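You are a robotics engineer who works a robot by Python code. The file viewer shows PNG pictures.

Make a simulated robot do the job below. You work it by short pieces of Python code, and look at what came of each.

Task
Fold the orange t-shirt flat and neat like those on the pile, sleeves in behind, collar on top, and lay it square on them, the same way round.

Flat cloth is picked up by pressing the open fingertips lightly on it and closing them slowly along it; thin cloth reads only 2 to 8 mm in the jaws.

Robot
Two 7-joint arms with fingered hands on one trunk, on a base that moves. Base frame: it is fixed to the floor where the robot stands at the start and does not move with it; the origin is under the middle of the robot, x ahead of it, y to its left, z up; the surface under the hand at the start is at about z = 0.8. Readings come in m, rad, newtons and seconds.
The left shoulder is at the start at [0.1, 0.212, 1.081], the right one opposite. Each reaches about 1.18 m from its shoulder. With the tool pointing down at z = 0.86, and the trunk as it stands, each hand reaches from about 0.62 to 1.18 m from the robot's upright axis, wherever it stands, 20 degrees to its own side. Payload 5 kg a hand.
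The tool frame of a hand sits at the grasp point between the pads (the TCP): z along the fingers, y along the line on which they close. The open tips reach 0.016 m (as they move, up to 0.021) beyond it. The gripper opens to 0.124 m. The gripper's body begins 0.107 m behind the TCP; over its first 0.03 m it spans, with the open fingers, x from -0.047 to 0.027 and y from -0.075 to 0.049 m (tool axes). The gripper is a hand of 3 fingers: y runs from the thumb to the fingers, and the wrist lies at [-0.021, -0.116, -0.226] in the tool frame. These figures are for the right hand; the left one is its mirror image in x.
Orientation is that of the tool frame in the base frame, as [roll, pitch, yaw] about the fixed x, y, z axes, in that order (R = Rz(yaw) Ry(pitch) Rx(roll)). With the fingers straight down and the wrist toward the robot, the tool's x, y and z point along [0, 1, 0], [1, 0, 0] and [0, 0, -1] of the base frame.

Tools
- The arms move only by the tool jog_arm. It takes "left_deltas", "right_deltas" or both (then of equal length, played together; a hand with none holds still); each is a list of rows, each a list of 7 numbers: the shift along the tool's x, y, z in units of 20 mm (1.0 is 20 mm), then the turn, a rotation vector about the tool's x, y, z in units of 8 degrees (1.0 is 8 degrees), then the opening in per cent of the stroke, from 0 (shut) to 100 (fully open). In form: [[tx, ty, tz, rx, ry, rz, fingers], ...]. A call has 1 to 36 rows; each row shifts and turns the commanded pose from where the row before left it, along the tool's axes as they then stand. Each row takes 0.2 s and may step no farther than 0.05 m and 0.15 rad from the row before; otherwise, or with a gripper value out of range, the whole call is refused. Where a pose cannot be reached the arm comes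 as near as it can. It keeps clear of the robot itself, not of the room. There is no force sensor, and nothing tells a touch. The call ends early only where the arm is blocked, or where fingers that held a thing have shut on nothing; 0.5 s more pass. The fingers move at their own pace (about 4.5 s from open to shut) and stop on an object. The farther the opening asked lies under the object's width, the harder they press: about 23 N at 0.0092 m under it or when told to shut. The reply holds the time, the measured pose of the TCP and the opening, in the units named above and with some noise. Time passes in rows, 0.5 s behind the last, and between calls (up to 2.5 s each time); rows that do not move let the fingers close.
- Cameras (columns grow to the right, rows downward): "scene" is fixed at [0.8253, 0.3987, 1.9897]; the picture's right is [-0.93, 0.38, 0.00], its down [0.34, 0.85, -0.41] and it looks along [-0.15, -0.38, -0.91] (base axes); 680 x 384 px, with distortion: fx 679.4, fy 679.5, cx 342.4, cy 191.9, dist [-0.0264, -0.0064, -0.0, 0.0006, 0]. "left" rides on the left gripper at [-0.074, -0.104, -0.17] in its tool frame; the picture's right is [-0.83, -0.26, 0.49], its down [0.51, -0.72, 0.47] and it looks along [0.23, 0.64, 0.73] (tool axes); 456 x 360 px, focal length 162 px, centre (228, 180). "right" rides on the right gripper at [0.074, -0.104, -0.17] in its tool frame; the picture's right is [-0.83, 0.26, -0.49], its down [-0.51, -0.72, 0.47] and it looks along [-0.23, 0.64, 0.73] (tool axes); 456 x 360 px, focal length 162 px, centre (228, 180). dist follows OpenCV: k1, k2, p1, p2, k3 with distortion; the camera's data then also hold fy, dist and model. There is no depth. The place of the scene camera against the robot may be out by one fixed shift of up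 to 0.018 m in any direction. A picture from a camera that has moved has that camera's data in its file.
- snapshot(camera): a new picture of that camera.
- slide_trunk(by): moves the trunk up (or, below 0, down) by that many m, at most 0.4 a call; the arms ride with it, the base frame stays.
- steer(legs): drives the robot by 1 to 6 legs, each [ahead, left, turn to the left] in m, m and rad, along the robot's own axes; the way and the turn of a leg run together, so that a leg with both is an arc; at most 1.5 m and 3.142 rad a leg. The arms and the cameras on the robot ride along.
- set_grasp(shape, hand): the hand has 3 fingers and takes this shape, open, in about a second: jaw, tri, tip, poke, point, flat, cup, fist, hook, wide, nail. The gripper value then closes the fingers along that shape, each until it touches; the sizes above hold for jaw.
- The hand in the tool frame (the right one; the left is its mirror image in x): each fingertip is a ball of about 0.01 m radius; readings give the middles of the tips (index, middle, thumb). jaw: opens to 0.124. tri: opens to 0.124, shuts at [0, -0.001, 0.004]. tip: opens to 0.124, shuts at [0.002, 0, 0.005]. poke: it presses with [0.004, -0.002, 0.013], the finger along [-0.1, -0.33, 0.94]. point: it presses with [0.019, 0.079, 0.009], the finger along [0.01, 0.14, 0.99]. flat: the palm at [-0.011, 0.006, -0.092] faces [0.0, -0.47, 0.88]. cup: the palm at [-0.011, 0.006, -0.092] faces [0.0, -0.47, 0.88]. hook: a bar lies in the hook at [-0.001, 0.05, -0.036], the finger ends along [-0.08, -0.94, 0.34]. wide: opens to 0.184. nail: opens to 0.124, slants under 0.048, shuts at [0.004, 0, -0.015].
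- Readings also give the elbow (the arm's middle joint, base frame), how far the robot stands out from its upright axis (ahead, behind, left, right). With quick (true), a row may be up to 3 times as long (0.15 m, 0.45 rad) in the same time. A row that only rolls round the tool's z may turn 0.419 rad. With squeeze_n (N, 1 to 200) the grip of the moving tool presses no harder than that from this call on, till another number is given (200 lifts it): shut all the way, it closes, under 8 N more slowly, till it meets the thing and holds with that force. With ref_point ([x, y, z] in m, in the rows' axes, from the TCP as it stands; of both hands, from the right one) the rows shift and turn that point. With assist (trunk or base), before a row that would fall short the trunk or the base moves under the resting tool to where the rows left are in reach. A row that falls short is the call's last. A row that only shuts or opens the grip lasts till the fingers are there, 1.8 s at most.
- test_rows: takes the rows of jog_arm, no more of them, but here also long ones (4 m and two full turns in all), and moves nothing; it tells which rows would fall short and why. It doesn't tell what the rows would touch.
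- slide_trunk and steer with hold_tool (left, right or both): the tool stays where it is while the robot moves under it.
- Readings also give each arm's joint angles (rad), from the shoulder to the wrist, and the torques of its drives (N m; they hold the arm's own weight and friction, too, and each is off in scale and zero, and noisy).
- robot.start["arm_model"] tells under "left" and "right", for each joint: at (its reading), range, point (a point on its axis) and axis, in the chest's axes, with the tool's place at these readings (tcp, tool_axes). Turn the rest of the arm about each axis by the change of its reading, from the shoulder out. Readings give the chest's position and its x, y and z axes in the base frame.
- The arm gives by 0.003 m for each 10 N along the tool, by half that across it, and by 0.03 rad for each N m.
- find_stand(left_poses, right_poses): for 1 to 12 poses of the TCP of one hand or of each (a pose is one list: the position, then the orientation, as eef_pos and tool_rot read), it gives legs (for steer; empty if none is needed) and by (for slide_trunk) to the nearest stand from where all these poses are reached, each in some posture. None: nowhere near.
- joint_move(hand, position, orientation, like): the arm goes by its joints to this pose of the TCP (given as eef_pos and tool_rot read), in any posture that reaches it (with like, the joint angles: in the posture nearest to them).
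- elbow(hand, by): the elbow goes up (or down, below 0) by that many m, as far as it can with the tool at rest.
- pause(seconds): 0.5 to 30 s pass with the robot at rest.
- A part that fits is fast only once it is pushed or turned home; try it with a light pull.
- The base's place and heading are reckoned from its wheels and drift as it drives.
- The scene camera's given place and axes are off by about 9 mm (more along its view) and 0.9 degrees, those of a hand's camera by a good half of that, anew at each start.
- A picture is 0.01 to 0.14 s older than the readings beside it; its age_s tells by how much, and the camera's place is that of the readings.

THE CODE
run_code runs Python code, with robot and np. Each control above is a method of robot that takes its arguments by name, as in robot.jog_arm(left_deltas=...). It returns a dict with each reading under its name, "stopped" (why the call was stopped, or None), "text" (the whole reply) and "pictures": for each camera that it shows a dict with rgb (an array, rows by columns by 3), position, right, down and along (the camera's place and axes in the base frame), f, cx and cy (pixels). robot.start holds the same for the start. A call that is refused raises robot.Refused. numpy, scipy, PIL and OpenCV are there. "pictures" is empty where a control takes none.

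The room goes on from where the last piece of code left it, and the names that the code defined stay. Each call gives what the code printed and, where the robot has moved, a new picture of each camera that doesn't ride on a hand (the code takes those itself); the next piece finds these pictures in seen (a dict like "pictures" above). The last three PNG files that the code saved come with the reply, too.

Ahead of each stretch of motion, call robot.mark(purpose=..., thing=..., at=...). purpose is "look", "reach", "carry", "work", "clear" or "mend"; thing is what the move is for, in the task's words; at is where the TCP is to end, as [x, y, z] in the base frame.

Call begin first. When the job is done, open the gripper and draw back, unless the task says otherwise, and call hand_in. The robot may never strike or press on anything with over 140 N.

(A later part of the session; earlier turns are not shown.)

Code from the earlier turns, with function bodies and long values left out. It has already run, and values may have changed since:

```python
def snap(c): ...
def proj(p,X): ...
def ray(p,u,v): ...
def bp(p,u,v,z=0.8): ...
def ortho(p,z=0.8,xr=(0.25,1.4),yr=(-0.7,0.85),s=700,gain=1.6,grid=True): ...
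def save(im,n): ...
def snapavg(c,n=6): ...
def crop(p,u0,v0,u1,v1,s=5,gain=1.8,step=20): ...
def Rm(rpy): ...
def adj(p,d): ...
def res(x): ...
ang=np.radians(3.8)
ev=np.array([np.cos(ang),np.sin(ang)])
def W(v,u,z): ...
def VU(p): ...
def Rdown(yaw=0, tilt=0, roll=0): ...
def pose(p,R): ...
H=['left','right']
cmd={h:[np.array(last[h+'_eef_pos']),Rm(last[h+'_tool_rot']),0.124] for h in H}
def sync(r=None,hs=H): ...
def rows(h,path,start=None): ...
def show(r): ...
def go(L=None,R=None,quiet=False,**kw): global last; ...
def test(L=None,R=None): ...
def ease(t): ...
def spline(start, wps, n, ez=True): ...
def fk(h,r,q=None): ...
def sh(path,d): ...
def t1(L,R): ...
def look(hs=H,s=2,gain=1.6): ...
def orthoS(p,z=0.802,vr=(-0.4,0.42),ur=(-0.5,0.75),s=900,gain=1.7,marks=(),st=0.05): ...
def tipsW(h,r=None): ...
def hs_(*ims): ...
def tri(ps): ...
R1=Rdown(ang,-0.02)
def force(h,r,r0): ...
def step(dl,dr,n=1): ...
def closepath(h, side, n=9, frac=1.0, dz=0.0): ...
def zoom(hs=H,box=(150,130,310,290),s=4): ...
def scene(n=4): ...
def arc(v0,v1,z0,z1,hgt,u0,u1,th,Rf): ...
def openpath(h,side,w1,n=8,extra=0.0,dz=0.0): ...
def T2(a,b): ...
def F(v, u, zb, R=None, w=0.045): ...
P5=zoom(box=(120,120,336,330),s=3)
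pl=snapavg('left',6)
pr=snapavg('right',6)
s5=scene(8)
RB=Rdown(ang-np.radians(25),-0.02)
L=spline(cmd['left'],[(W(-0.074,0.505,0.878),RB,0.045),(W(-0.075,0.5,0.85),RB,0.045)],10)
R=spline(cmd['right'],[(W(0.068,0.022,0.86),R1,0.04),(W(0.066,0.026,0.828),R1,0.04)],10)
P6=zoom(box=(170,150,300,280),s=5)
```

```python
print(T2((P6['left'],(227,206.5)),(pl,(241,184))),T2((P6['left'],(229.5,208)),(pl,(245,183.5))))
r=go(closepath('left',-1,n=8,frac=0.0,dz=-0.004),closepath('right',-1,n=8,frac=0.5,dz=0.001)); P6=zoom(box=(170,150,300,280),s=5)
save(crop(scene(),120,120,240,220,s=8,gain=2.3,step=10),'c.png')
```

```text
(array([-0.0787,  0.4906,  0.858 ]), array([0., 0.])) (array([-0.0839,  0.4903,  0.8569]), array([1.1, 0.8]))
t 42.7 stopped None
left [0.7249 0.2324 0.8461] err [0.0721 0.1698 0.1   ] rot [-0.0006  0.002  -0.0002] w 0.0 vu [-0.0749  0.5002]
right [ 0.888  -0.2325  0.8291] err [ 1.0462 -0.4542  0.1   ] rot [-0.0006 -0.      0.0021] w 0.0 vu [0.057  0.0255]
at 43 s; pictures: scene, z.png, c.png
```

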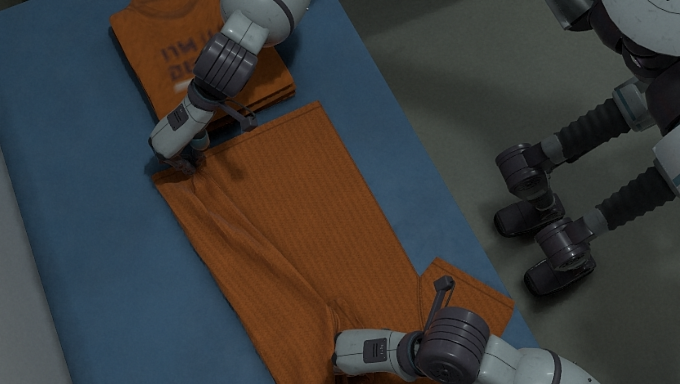

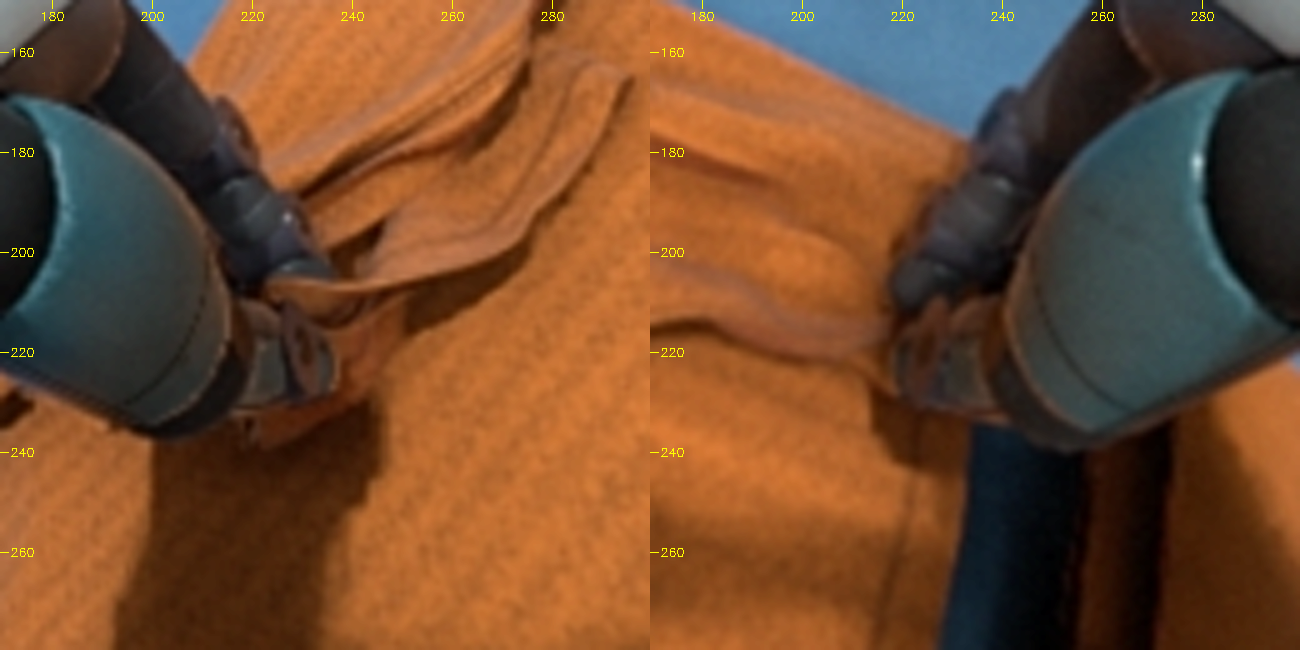

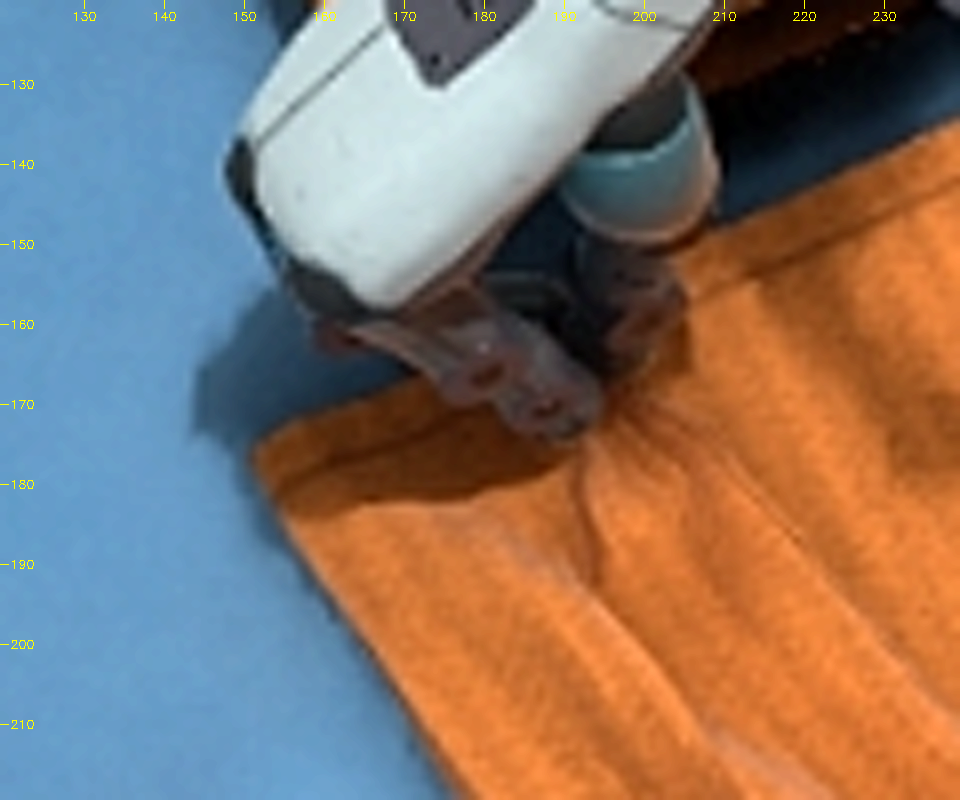

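```python
L=spline(cmd['left'],[(W(-0.045,0.503,0.91),RB,0),(W(0.03,0.51,0.975),Rdown(ang-np.radians(15),-0.02),0),(W(0.13,0.515,1.01),R1,0)],12)
R=spline(cmd['right'],[(W(0.07,0.025,0.855),R1,0),(W(0.10,0.023,0.88),R1,0),(W(0.14,0.02,0.892),R1,0)],12)
print(t1(L+[(W(0.27,0.52,0.99),R1,0)],None))
robot.mark(purpose='mend',thing='orange t-shirt, lift the far flap to lay it again',at=list(map(float,W(0.25,0.52,0.99))))
r=go(L,R); P6=look()
save(orthoS(scene(),z=0.802,vr=(-0.25,0.3),ur=(-0.1,0.6),s=1500,gain=2),'c.png')
```

```text
every row is in reach
t 47.7 stopped None
left [0.9283 0.2606 1.0096] err [-0.0831 -0.1834 -0.4   ] rot [-0.0026  0.002   0.0022] w 0.0 vu [0.1299 0.5148]
right [ 0.9719 -0.2326  0.8921] err [ 0.7333 -0.1344  0.1   ] rot [-0.0006 -0.      0.0021] w 0.0 vu [0.1407 0.0198]
at 48 s; pictures: scene, left.png, right.png, c.png
```

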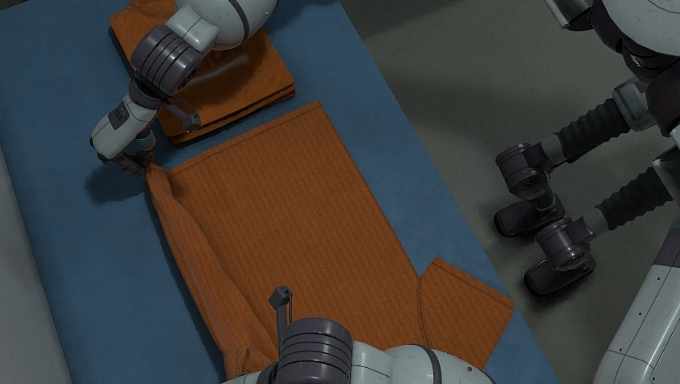

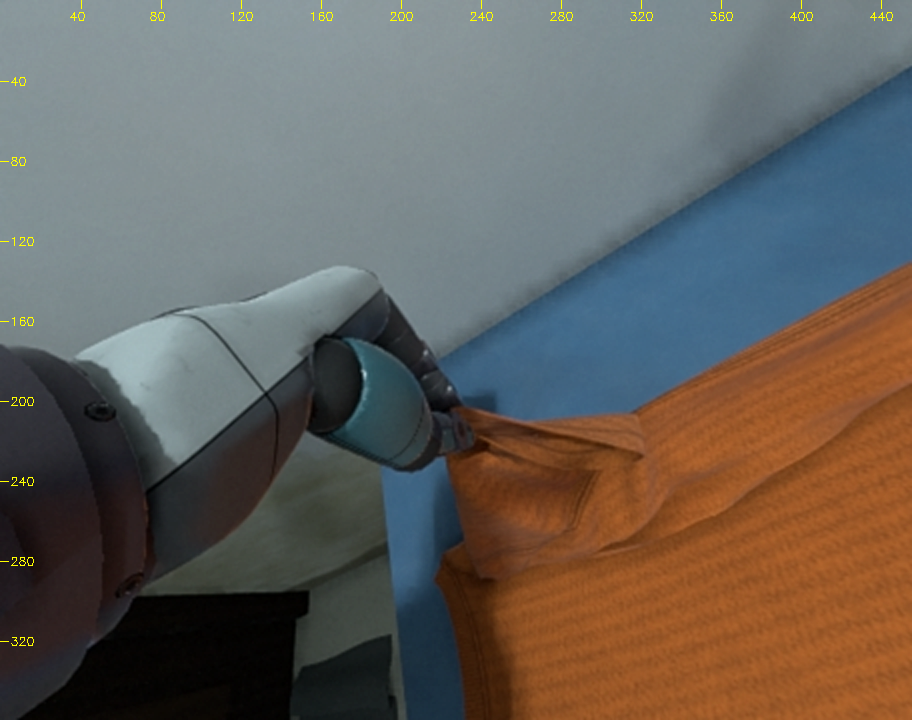

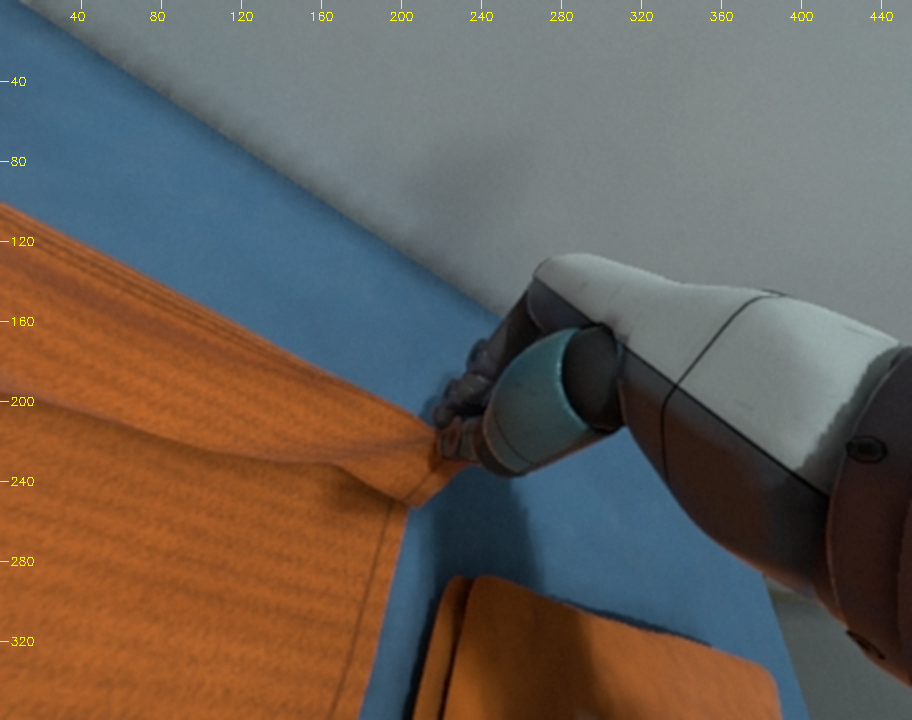

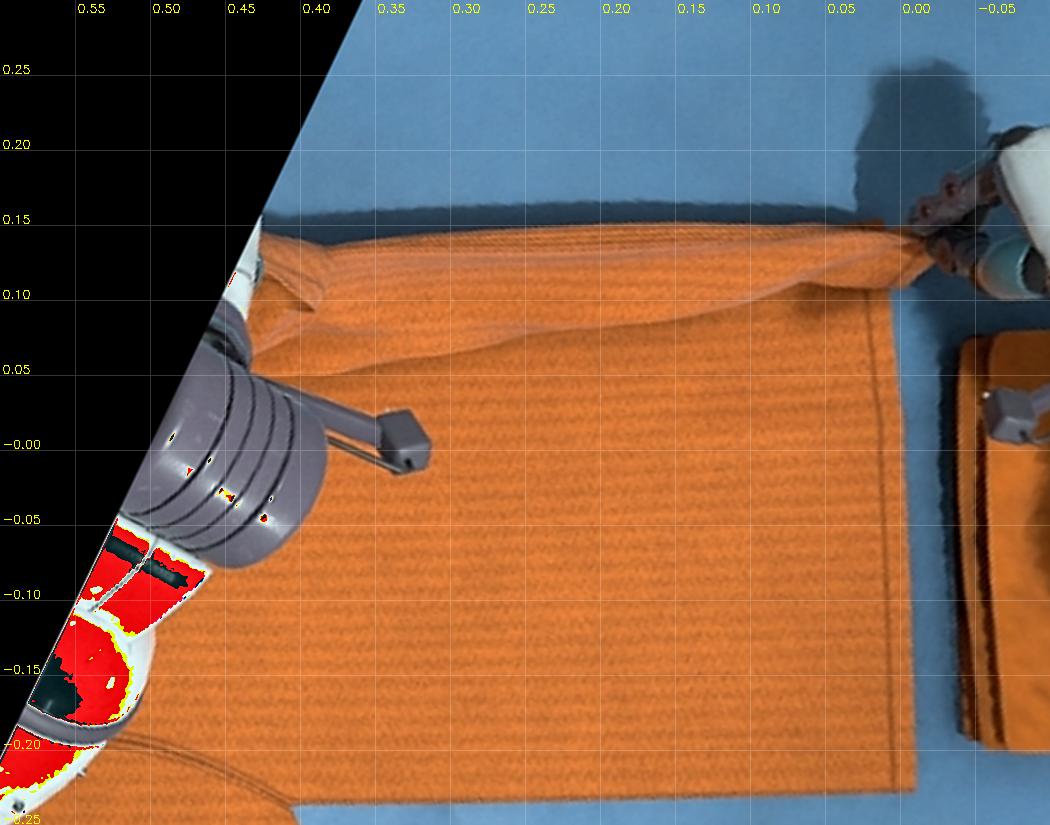

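```python
L=spline(cmd['left'],[(W(0.21,0.52,1.005),R1,0),(W(0.28,0.525,0.975),R1,0)],9)
R=spline(cmd['right'],[(W(0.17,0.018,0.895),R1,0),(W(0.2,0.016,0.888),R1,0)],9)
print(t1(L,R))
r=go(L,R); P6=look()
save(orthoS(scene(),z=0.802,vr=(-0.25,0.3),ur=(-0.1,0.6),s=1500,gain=2.0),'c.png')
```

```text
every row is in reach
t 50.2 stopped None
left [1.0774 0.2798 0.9748] err [ 0.0094 -0.9025 -0.2   ] rot [0.0014 0.0019 0.0032] w 0.0 vu [0.2799 0.5241]
right [ 1.0324 -0.233   0.8883] err [ 1.1001 -0.5196  0.3   ] rot [ 0.0004 -0.      0.0021] w 0.0 vu [0.2011 0.0154]
at 50 s; pictures: scene, left.png, right.png, c.png
```

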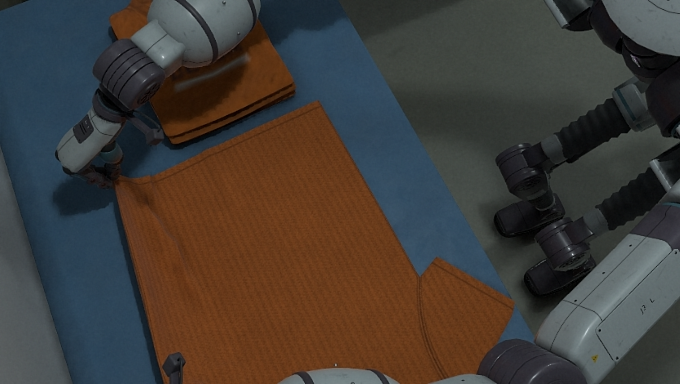

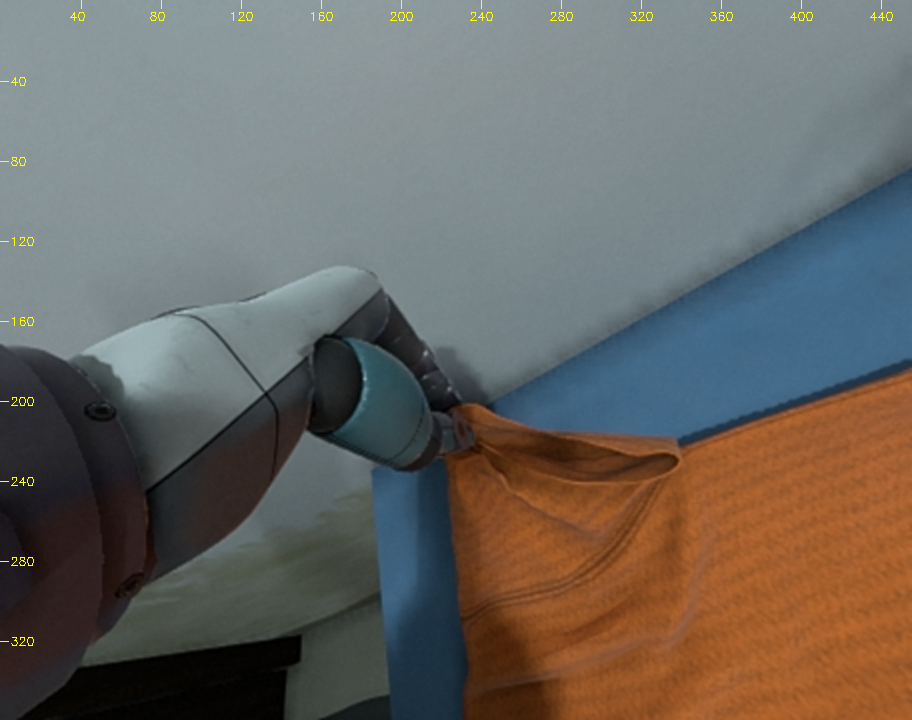

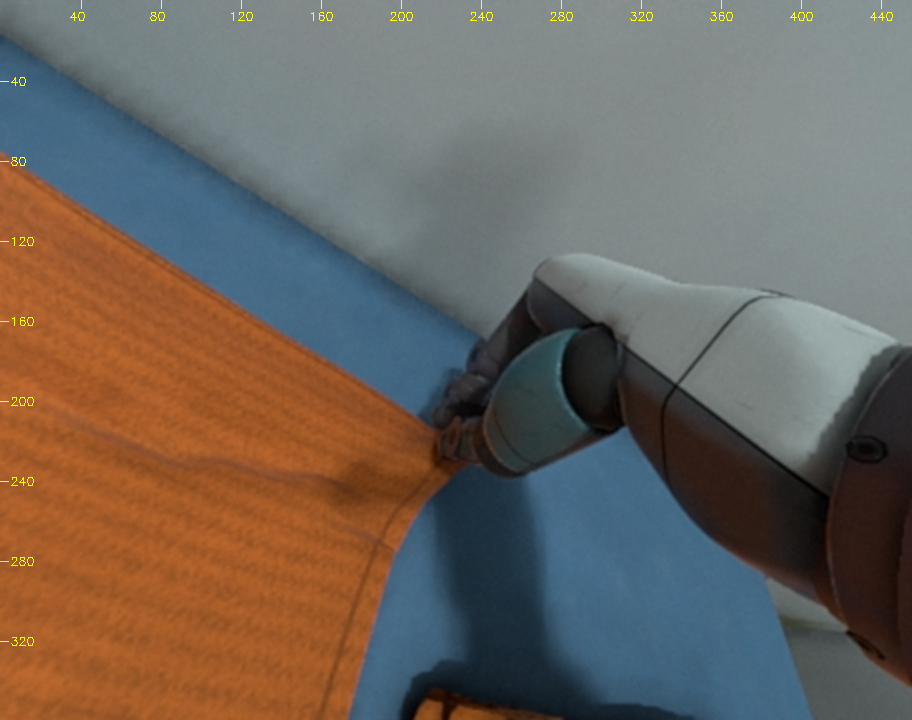

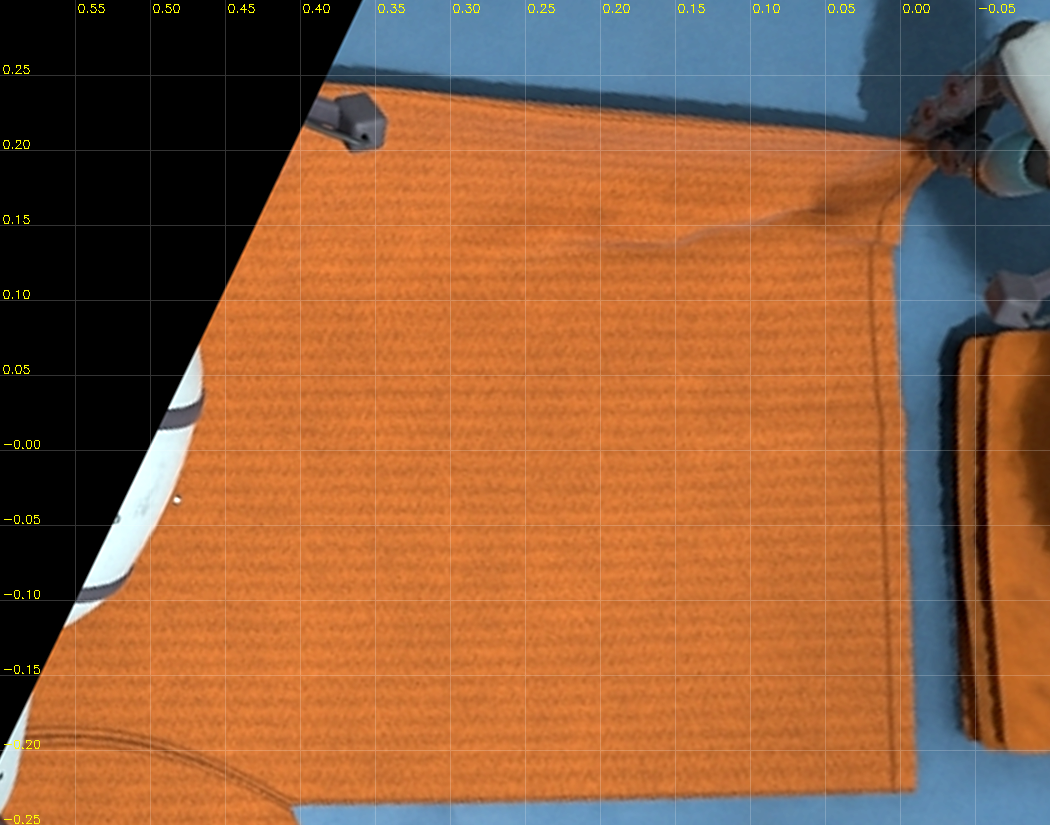

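```python
def Rt(t,yaw=0): return Rdown(ang+yaw,t)
L=spline(cmd['left'],[(W(0.21,0.526,0.992),R1,0),(W(0.12,0.527,0.985),Rt(-0.08),0),(W(0.02,0.528,0.925),Rt(-0.2),0),(W(-0.045,0.529,0.865),Rt(-0.3),0),(W(-0.07,0.53,0.84),Rt(-0.3),0)],20)
R=spline(cmd['right'],[(W(0.172,0.016,0.892),R1,0),(W(0.138,0.016,0.886),Rt(-0.08),0),(W(0.10,0.016,0.862),Rt(-0.2),0),(W(0.074,0.016,0.84),Rt(-0.3),0),(W(0.062,0.016,0.83),Rt(-0.3),0)],20)
print(t1(L,R))
robot.mark(purpose='work',thing='orange t-shirt, fold the far side and sleeve in',at=list(map(float,L[-1][0])))
r=go(L,R); P6=look()
save(orthoS(scene(),z=0.806,vr=(-0.25,0.3),ur=(-0.1,0.6),s=1500,gain=2.0),'c.png')
```

```text
every row is in reach
t 54.8 stopped None
left [0.7277 0.262  0.8393] err [-0.1287 -0.4956 -0.7   ] rot [ 0.0034 -0.      0.0001] w 0.0 vu [-0.0702  0.5295]
right [ 0.8941 -0.2417  0.8301] err [ 0.4967 -0.0738  0.1   ] rot [-0.0016 -0.0025  0.0014] w 0.0 vu [0.0625 0.0159]
at 55 s; pictures: scene, left.png, right.png, c.png
```

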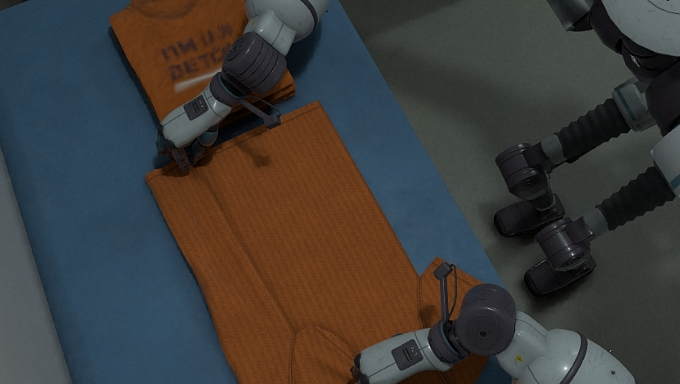

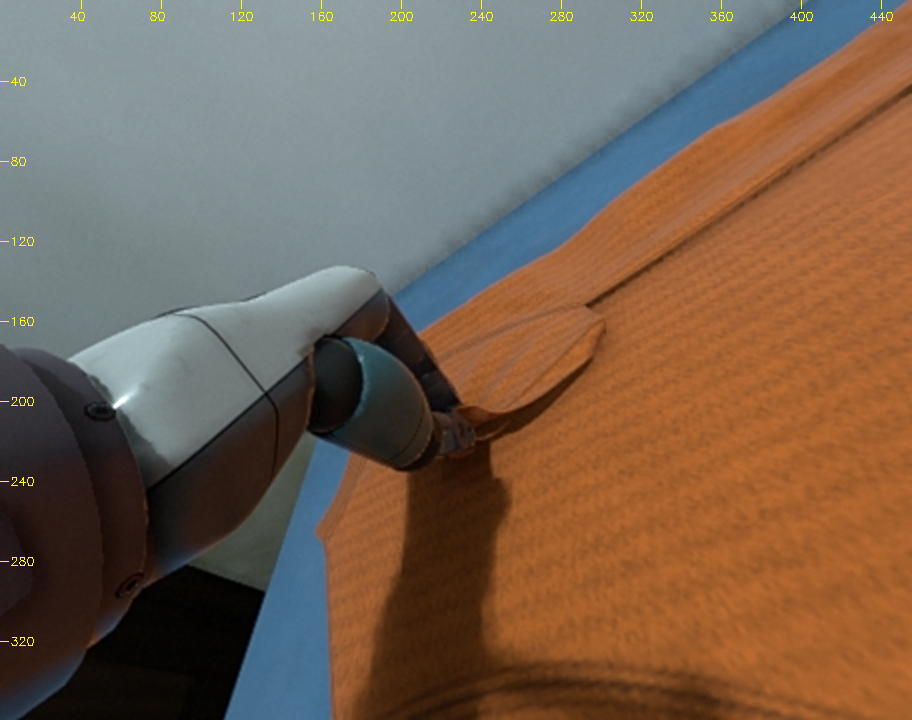

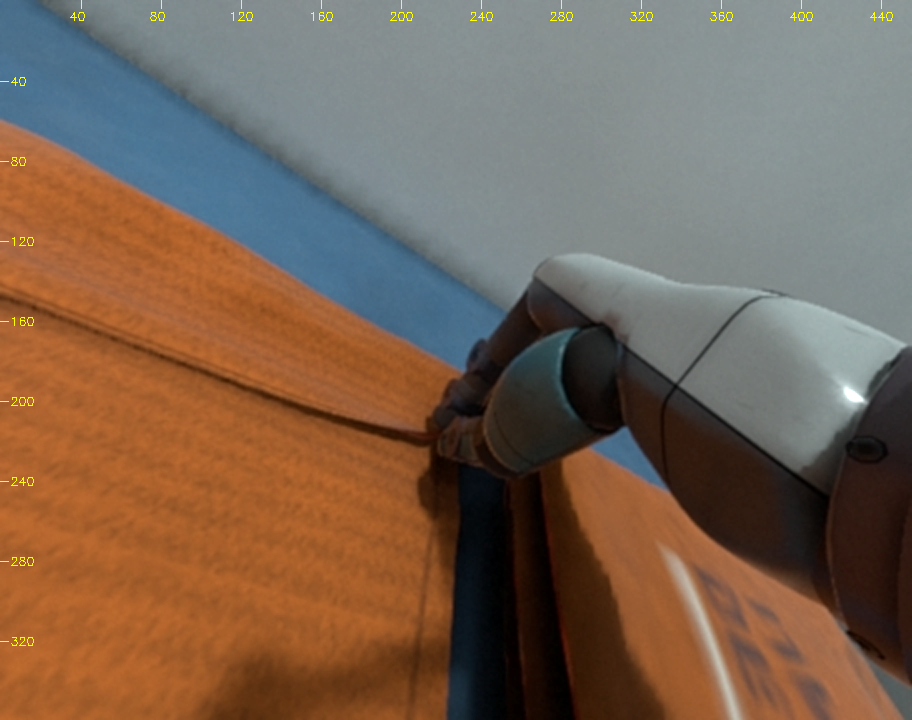

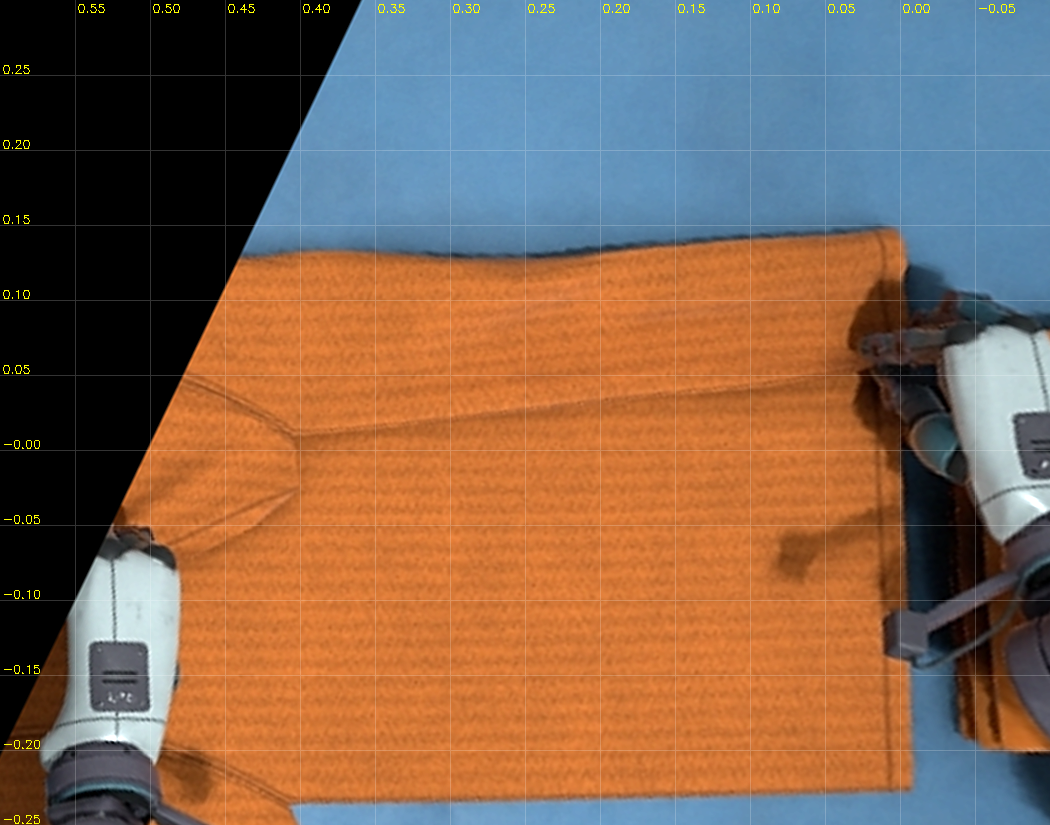

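```python
save(orthoS(P6['left'],z=0.808,vr=(-0.25,0.25),ur=(0.1,0.75),s=1600,marks=tipsW('left')),'b.png')
```

```text
at 55 s; pictures: b.png
```

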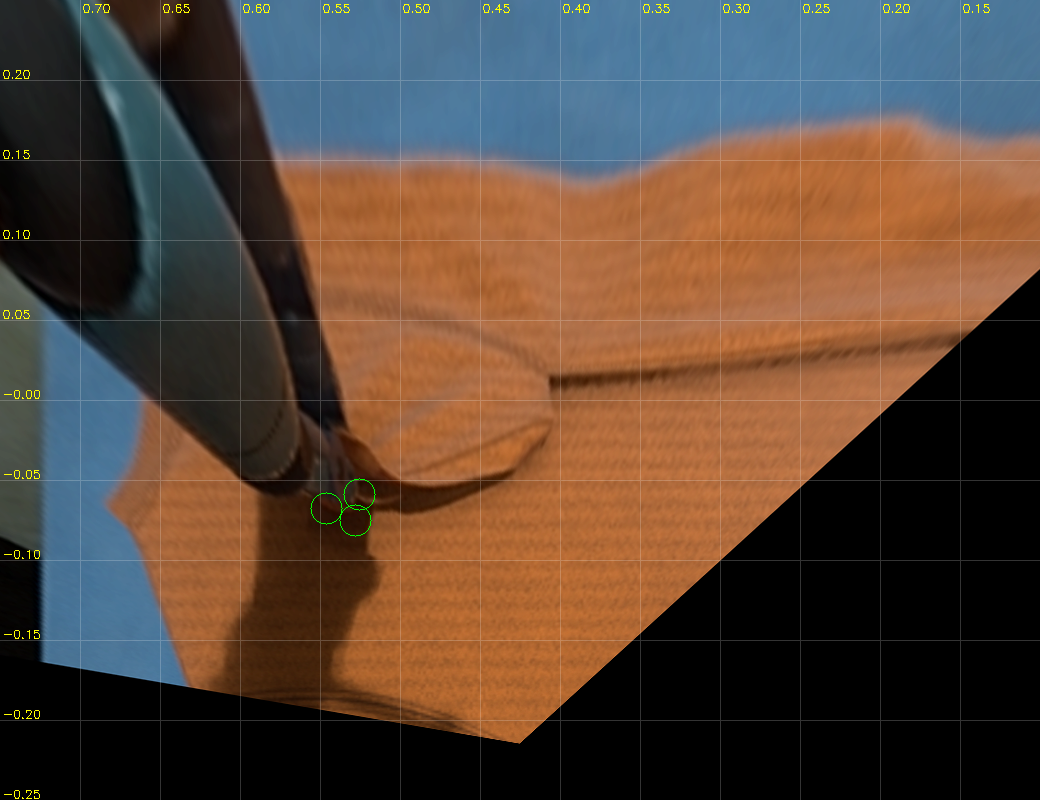

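```python
L=openpath('left',-1,0.03,n=6); R=openpath('right',-1,0.03,n=6)
L+=spline(L[-1],[(L[-1][0]+np.r_[-0.012*ev,0.025],Rt(-0.25),0.03),(W(-0.16,0.53,0.91),Rt(-0.1),0.03)],8)
R+=spline(R[-1],[(R[-1][0]+np.r_[-0.012*ev,0.025],Rt(-0.25),0.03),(W(-0.04,0.016,0.91),Rt(-0.1,np.radians(20)),0.03)],8)
print(t1(L,R))
robot.mark(purpose='clear',thing='orange t-shirt, far flap',at=list(map(float,L[-1][0])))
r=go(L,R); P7=look()
save(orthoS(scene(),z=0.804,vr=(-0.4,0.2),ur=(-0.1,0.65),s=1400,gain=2.0),'c.png')
```

```text
every row is in reach
t 58.1 stopped None
left [0.6375 0.2559 0.9099] err [-0.5266 -0.631  -0.1   ] rot [-0.0026 -0.002  -0.0001] w 0.0274 vu [-0.1606  0.5294]
right [ 0.7929 -0.2483  0.9106] err [1.0724 0.0861 0.6   ] rot [-0.0046 -0.      0.0002] w 0.0286 vu [-0.0389  0.016 ]
at 58 s; pictures: scene, left.png, right.png, c.png
```

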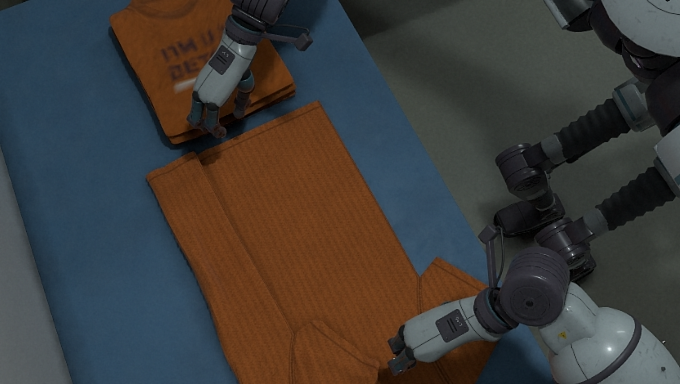

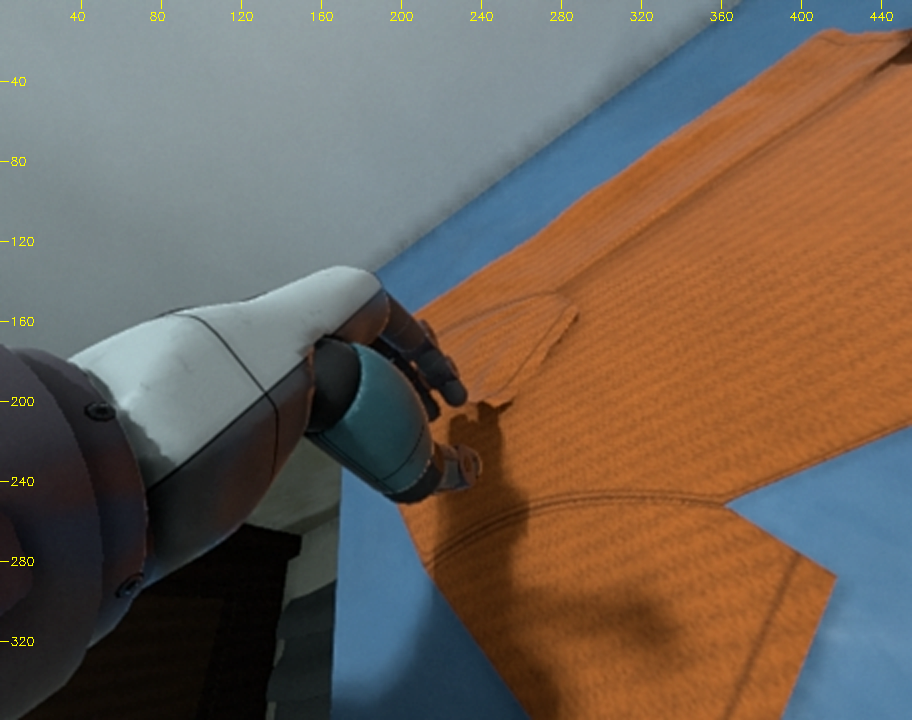

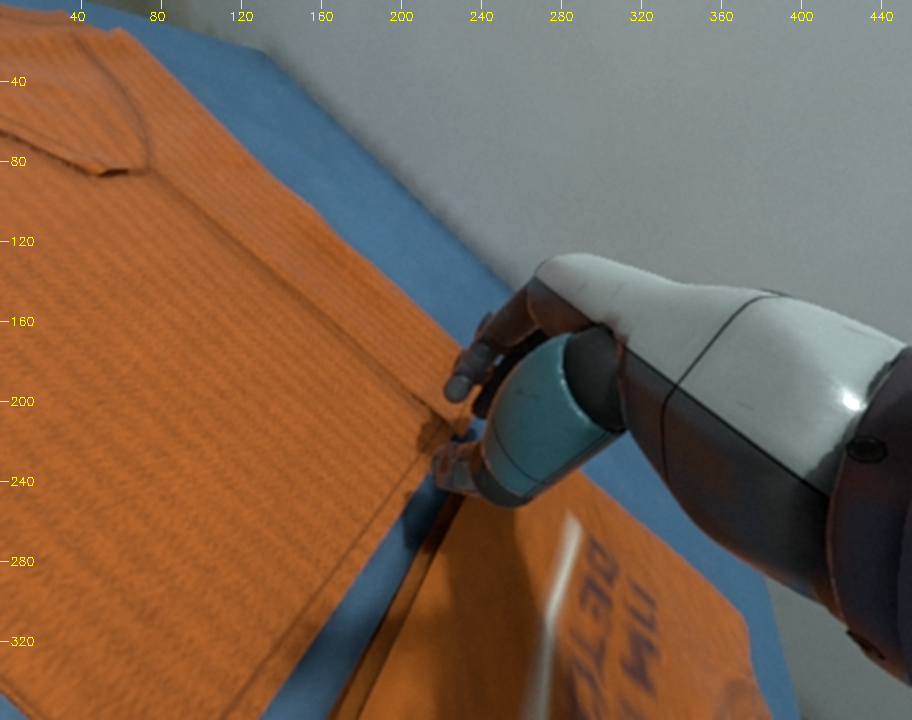

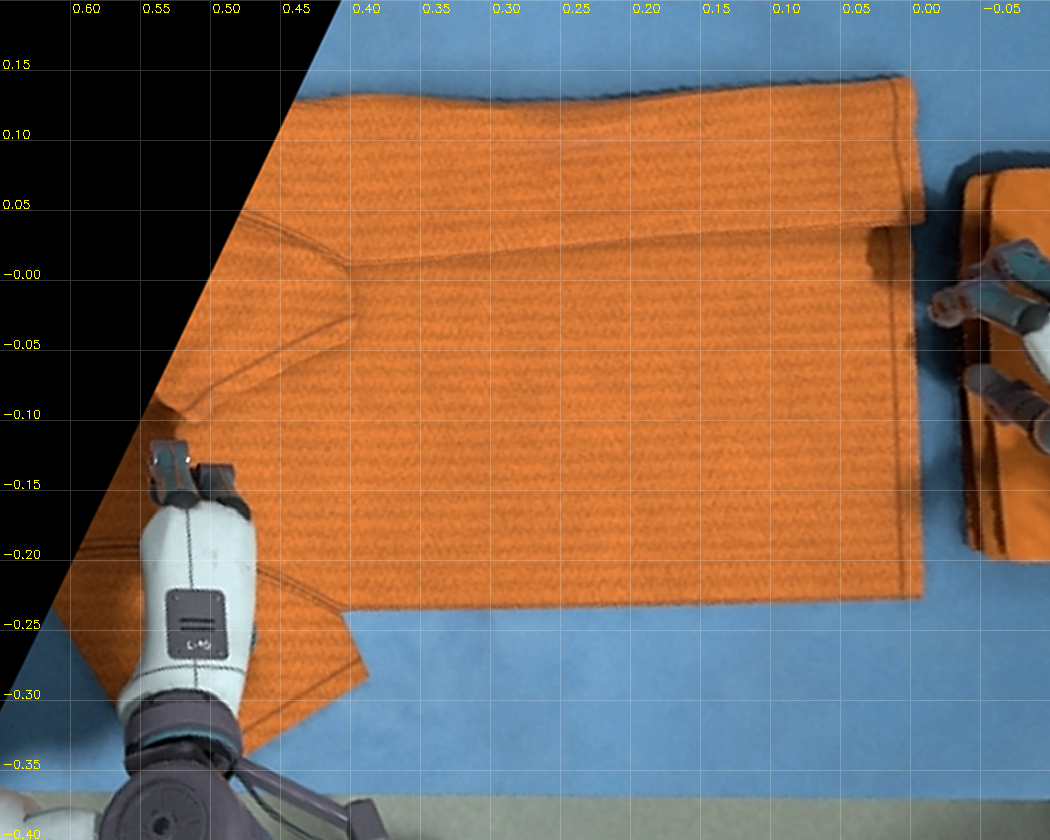

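```python
RH=Rdown(ang+np.radians(45),-0.02)
Ln=[(W(v,0.52,z),R1,0.03) for v,z in [(-0.337,0.88),(-0.337,0.81),(-0.32,0.87),(-0.25,0.95),(-0.133,0.99),(0,0.9),(0.09,0.83),(0.14,0.92)]]
Rn=[(W(v,0.015,z),RH,0.03) for v,z in [(-0.205,0.88),(-0.205,0.81),(-0.195,0.84),(-0.17,0.86),(-0.12,0.88),(-0.07,0.85),(-0.03,0.82),(0.0,0.92)]]
print(t1(sh(Ln,(-0.125,0)),sh(Rn,(-0.125,0))))
robot.mark(purpose='reach',thing='orange t-shirt, near sleeve and near hem corner',at=list(map(float,W(-0.337,0.52,0.82))))
last=robot.steer(legs=[[-0.125,0,0]]); print(last['text']); sync()
```

```text
every row is in reach
time: 59.9
left_eef_pos: [0.5125, 0.2559, 0.9091]
left_tool_rot: [3.04, 0.002, 1.637]
left_grip_width: 0.0274
left_shape: jaw
left_fingertips: [[-0.0092, 0.0236, 0.0052], [0.0158, 0.0257, 0.0052], [-0.0004, -0.0262, 0.0049]]
left_joint angles: [1.616, 1.143, -0.784, 2.395, 0.89, -1.59, 1.098]
left_joint torques: [24.81, 11.82, 13.91, 2.4, -0.53, 0.99, 0.21]
left_elbow: [0.1719, 0.636, 0.978]
right_eef_pos: [0.6676, -0.2481, 0.9098]
right_tool_rot: [3.039, -0.002, 1.986]
right_grip_width: 0.0286
right_shape: jaw
right_fingertips: [[0.0089, 0.0247, 0.004], [-0.0153, 0.0254, 0.006], [-0.001, -0.0255, 0.0039]]
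right_joint angles: [2.115, 1.094, -1.363, 1.922, 1.251, -1.021, 0.482]
right_joint torques: [28.78, 1.67, 18.09, -0.59, -0.12, 1.03, -0.12]
right_elbow: [0.2258, -0.6209, 1.0639]
trunk travel left (down, up): [-0.268, 0.295]
robot x, y, heading: [-0.1235, 0.0016, 0.001]
stands out: [0.87, 0.3, 0.73, 0.71]
chest position: [-0.0409, -0.0008, 1.0919]
chest axes: [[0.8038, 0.0009, -0.5949], [-0.0011, 1.0, 0.0], [0.5949, 0.0006, 0.8038]]
at 60 s; pictures: scene
```

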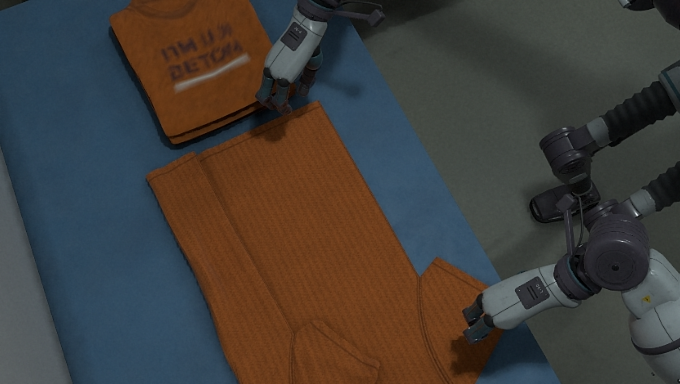

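```python
w1=0.03
L=spline(cmd['left'],[(W(-0.337,0.52,0.855),R1,w1)],8)
R=spline(cmd['right'],[(W(-0.205,0.014,0.855),RH,w1)],8)
print(t1(L,R))
r=go(L,R); P8={h:snapavg(h,5) for h in H}
a=orthoS(P8['left'],vr=(-0.42,-0.2),ur=(0.38,0.64),s=2400,marks=tipsW('left'))
b=orthoS(P8['right'],vr=(-0.3,-0.08),ur=(-0.08,0.18),s=2400,marks=tipsW('right'))
save(hs_(a,b),'a.png')
save(hs_(*[crop(P8[h],150,150,310,310,s=4,gain=1.9) for h in H]),'z.png')
```

```text
every row is in reach
t 62.0 stopped None
left [0.4605 0.2349 0.8553] err [-1.5785  0.0775  0.3   ] rot [ 0.0024 -0.002  -0.0019] w 0.0274 vu [-0.3386  0.5202]
right [ 0.6269 -0.2613  0.8555] err [-0.4229  0.0169  0.5   ] rot [-0.0026 -0.0001  0.0035] w 0.0286 vu [-0.2054  0.014 ]
at 62 s; pictures: scene, a.png, z.png
```

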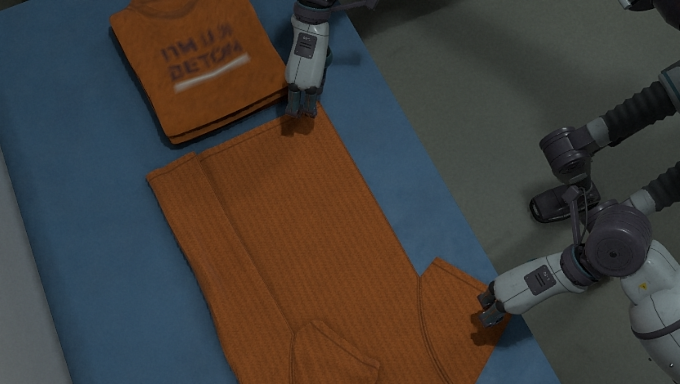

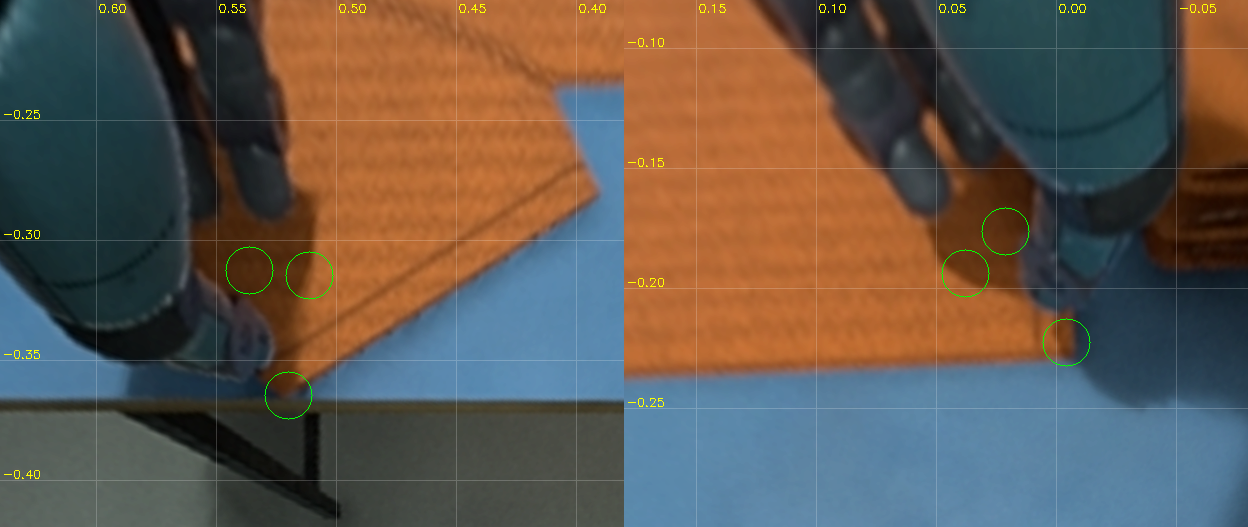

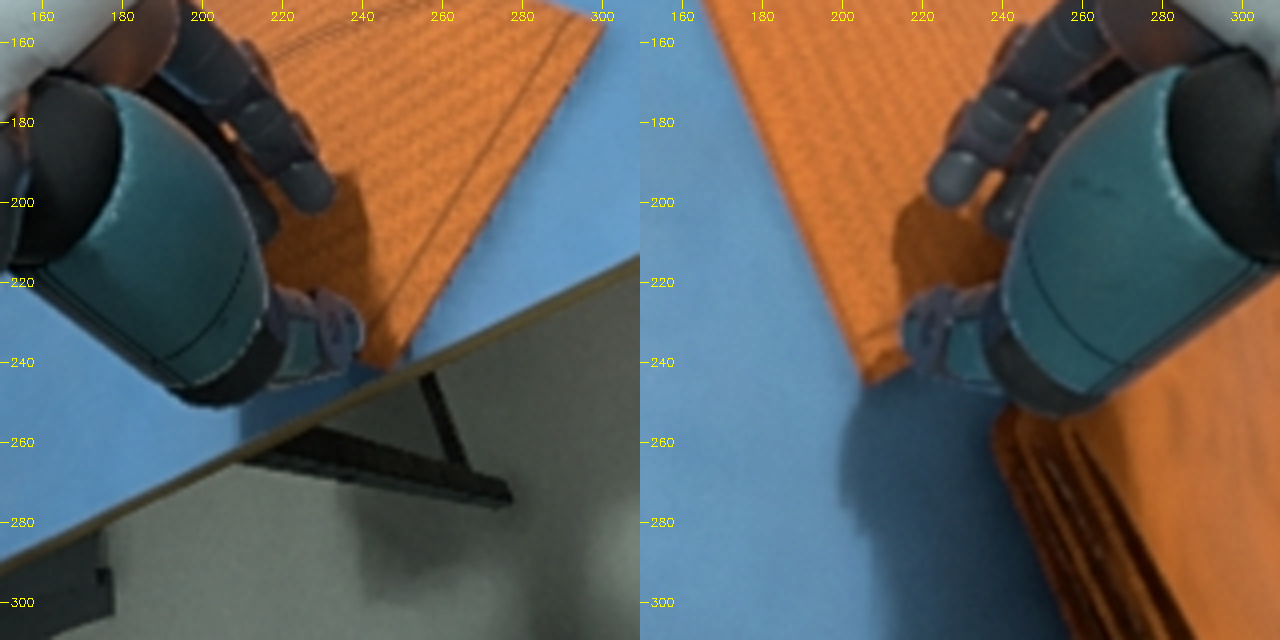

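```python
r0=last
L=spline(cmd['left'],[(W(-0.331,0.519,0.83),R1,w1),(W(-0.331,0.519,0.816),R1,w1)],7)
R=spline(cmd['right'],[(W(-0.205,0.017,0.83),RH,w1),(W(-0.205,0.017,0.8125),RH,w1)],7)
r=go(L,R)
def touch(tgt=0.003,maxit=3,hs=H):
    for i in range(maxit):
        e={h:last[h+'_eef_pos'][2]-cmd[h][0][2] for h in H}
        d={h:(0 if (h not in hs or abs(e[h]-tgt)<0.0011) else -(tgt-e[h])-(0.0008 if e[h]<0.001 else 0)) for h in H}
        if all(v==0 for v in d.values()): break
        step(d['left'],d['right'])
touch()
P9=zoom(box=(170,150,300,280),s=5)
```

```text
t 63.7 stopped None
left [0.4673 0.2342 0.8189] err [-0.8316 -0.0223  2.9   ] rot [ 0.0014 -0.002  -0.0019] w 0.0278 vu [-0.3318  0.519 ]
right [ 0.6262 -0.2586  0.8148] err [-0.924  -0.2765  2.3   ] rot [-0.0026 -0.0021  0.0045] w 0.0286 vu [-0.2059  0.0168]
at 64 s; pictures: scene, z.png
```

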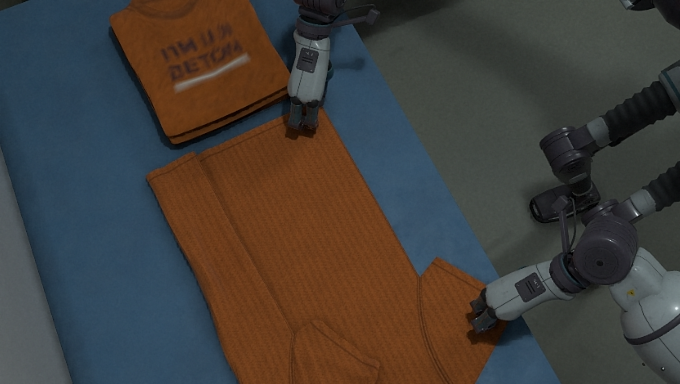

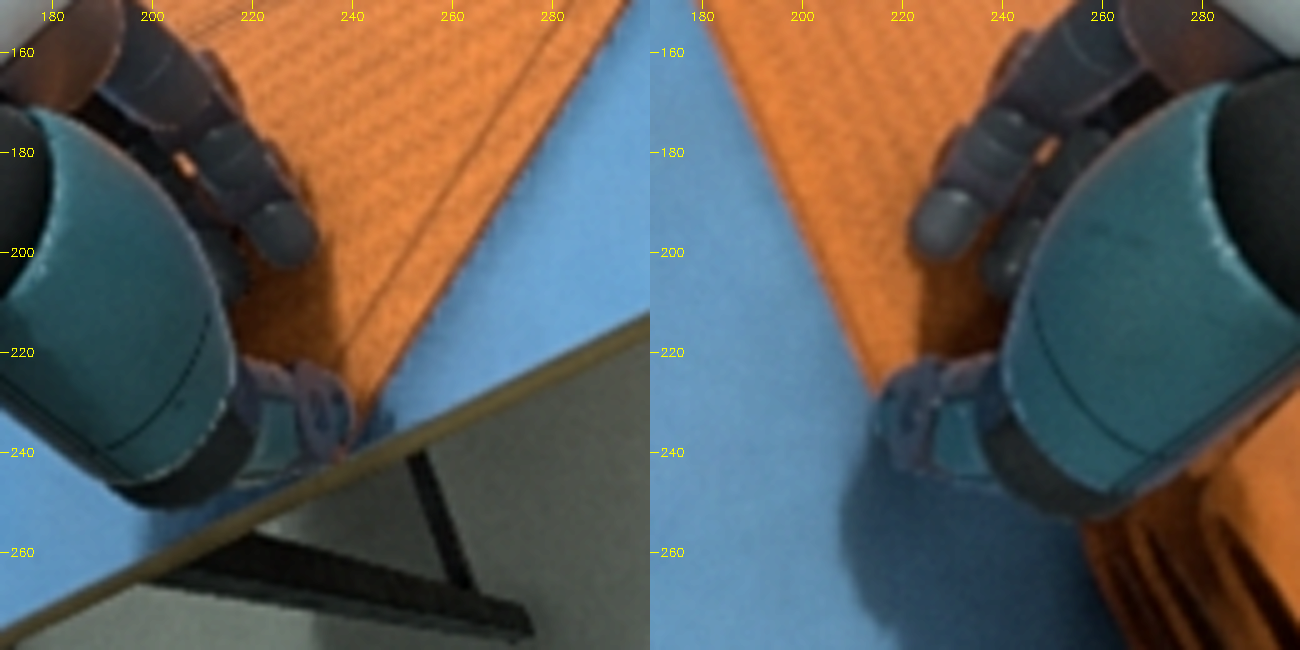

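```python
r=go(closepath('left',1,n=7,dz=-0.001),closepath('right',1,n=7,dz=-0.0015))
for h in H: print(r[h+'_fingertips'])
P9=zoom(box=(170,150,300,280),s=5)
save(orthoS(scene(),z=0.804,vr=(-0.4,0.2),ur=(-0.1,0.65),s=1400,gain=2.0),'c.png')
```

```text
t 65.9 stopped None
left [0.4816 0.2352 0.8179] err [-1.4986 -0.0164  2.9   ] rot [-0.0016 -0.0029 -0.0039] w 0.0079 vu [-0.3175  0.5191]
right [ 0.6358 -0.2477  0.8126] err [-1.2044 -0.6627  1.6   ] rot [-0.0046 -0.0001  0.0045] w 0.0089 vu [-0.1956  0.027 ]
[[-0.0083, 0.0125, 0.0038], [0.0152, 0.0081, 0.0024], [-0.0015, -0.0059, 0.0012]]
[[0.0093, 0.0122, 0.0042], [-0.0151, 0.0114, 0.0028], [0.0021, -0.0053, -0.0002]]
at 66 s; pictures: scene, z.png, c.png
```

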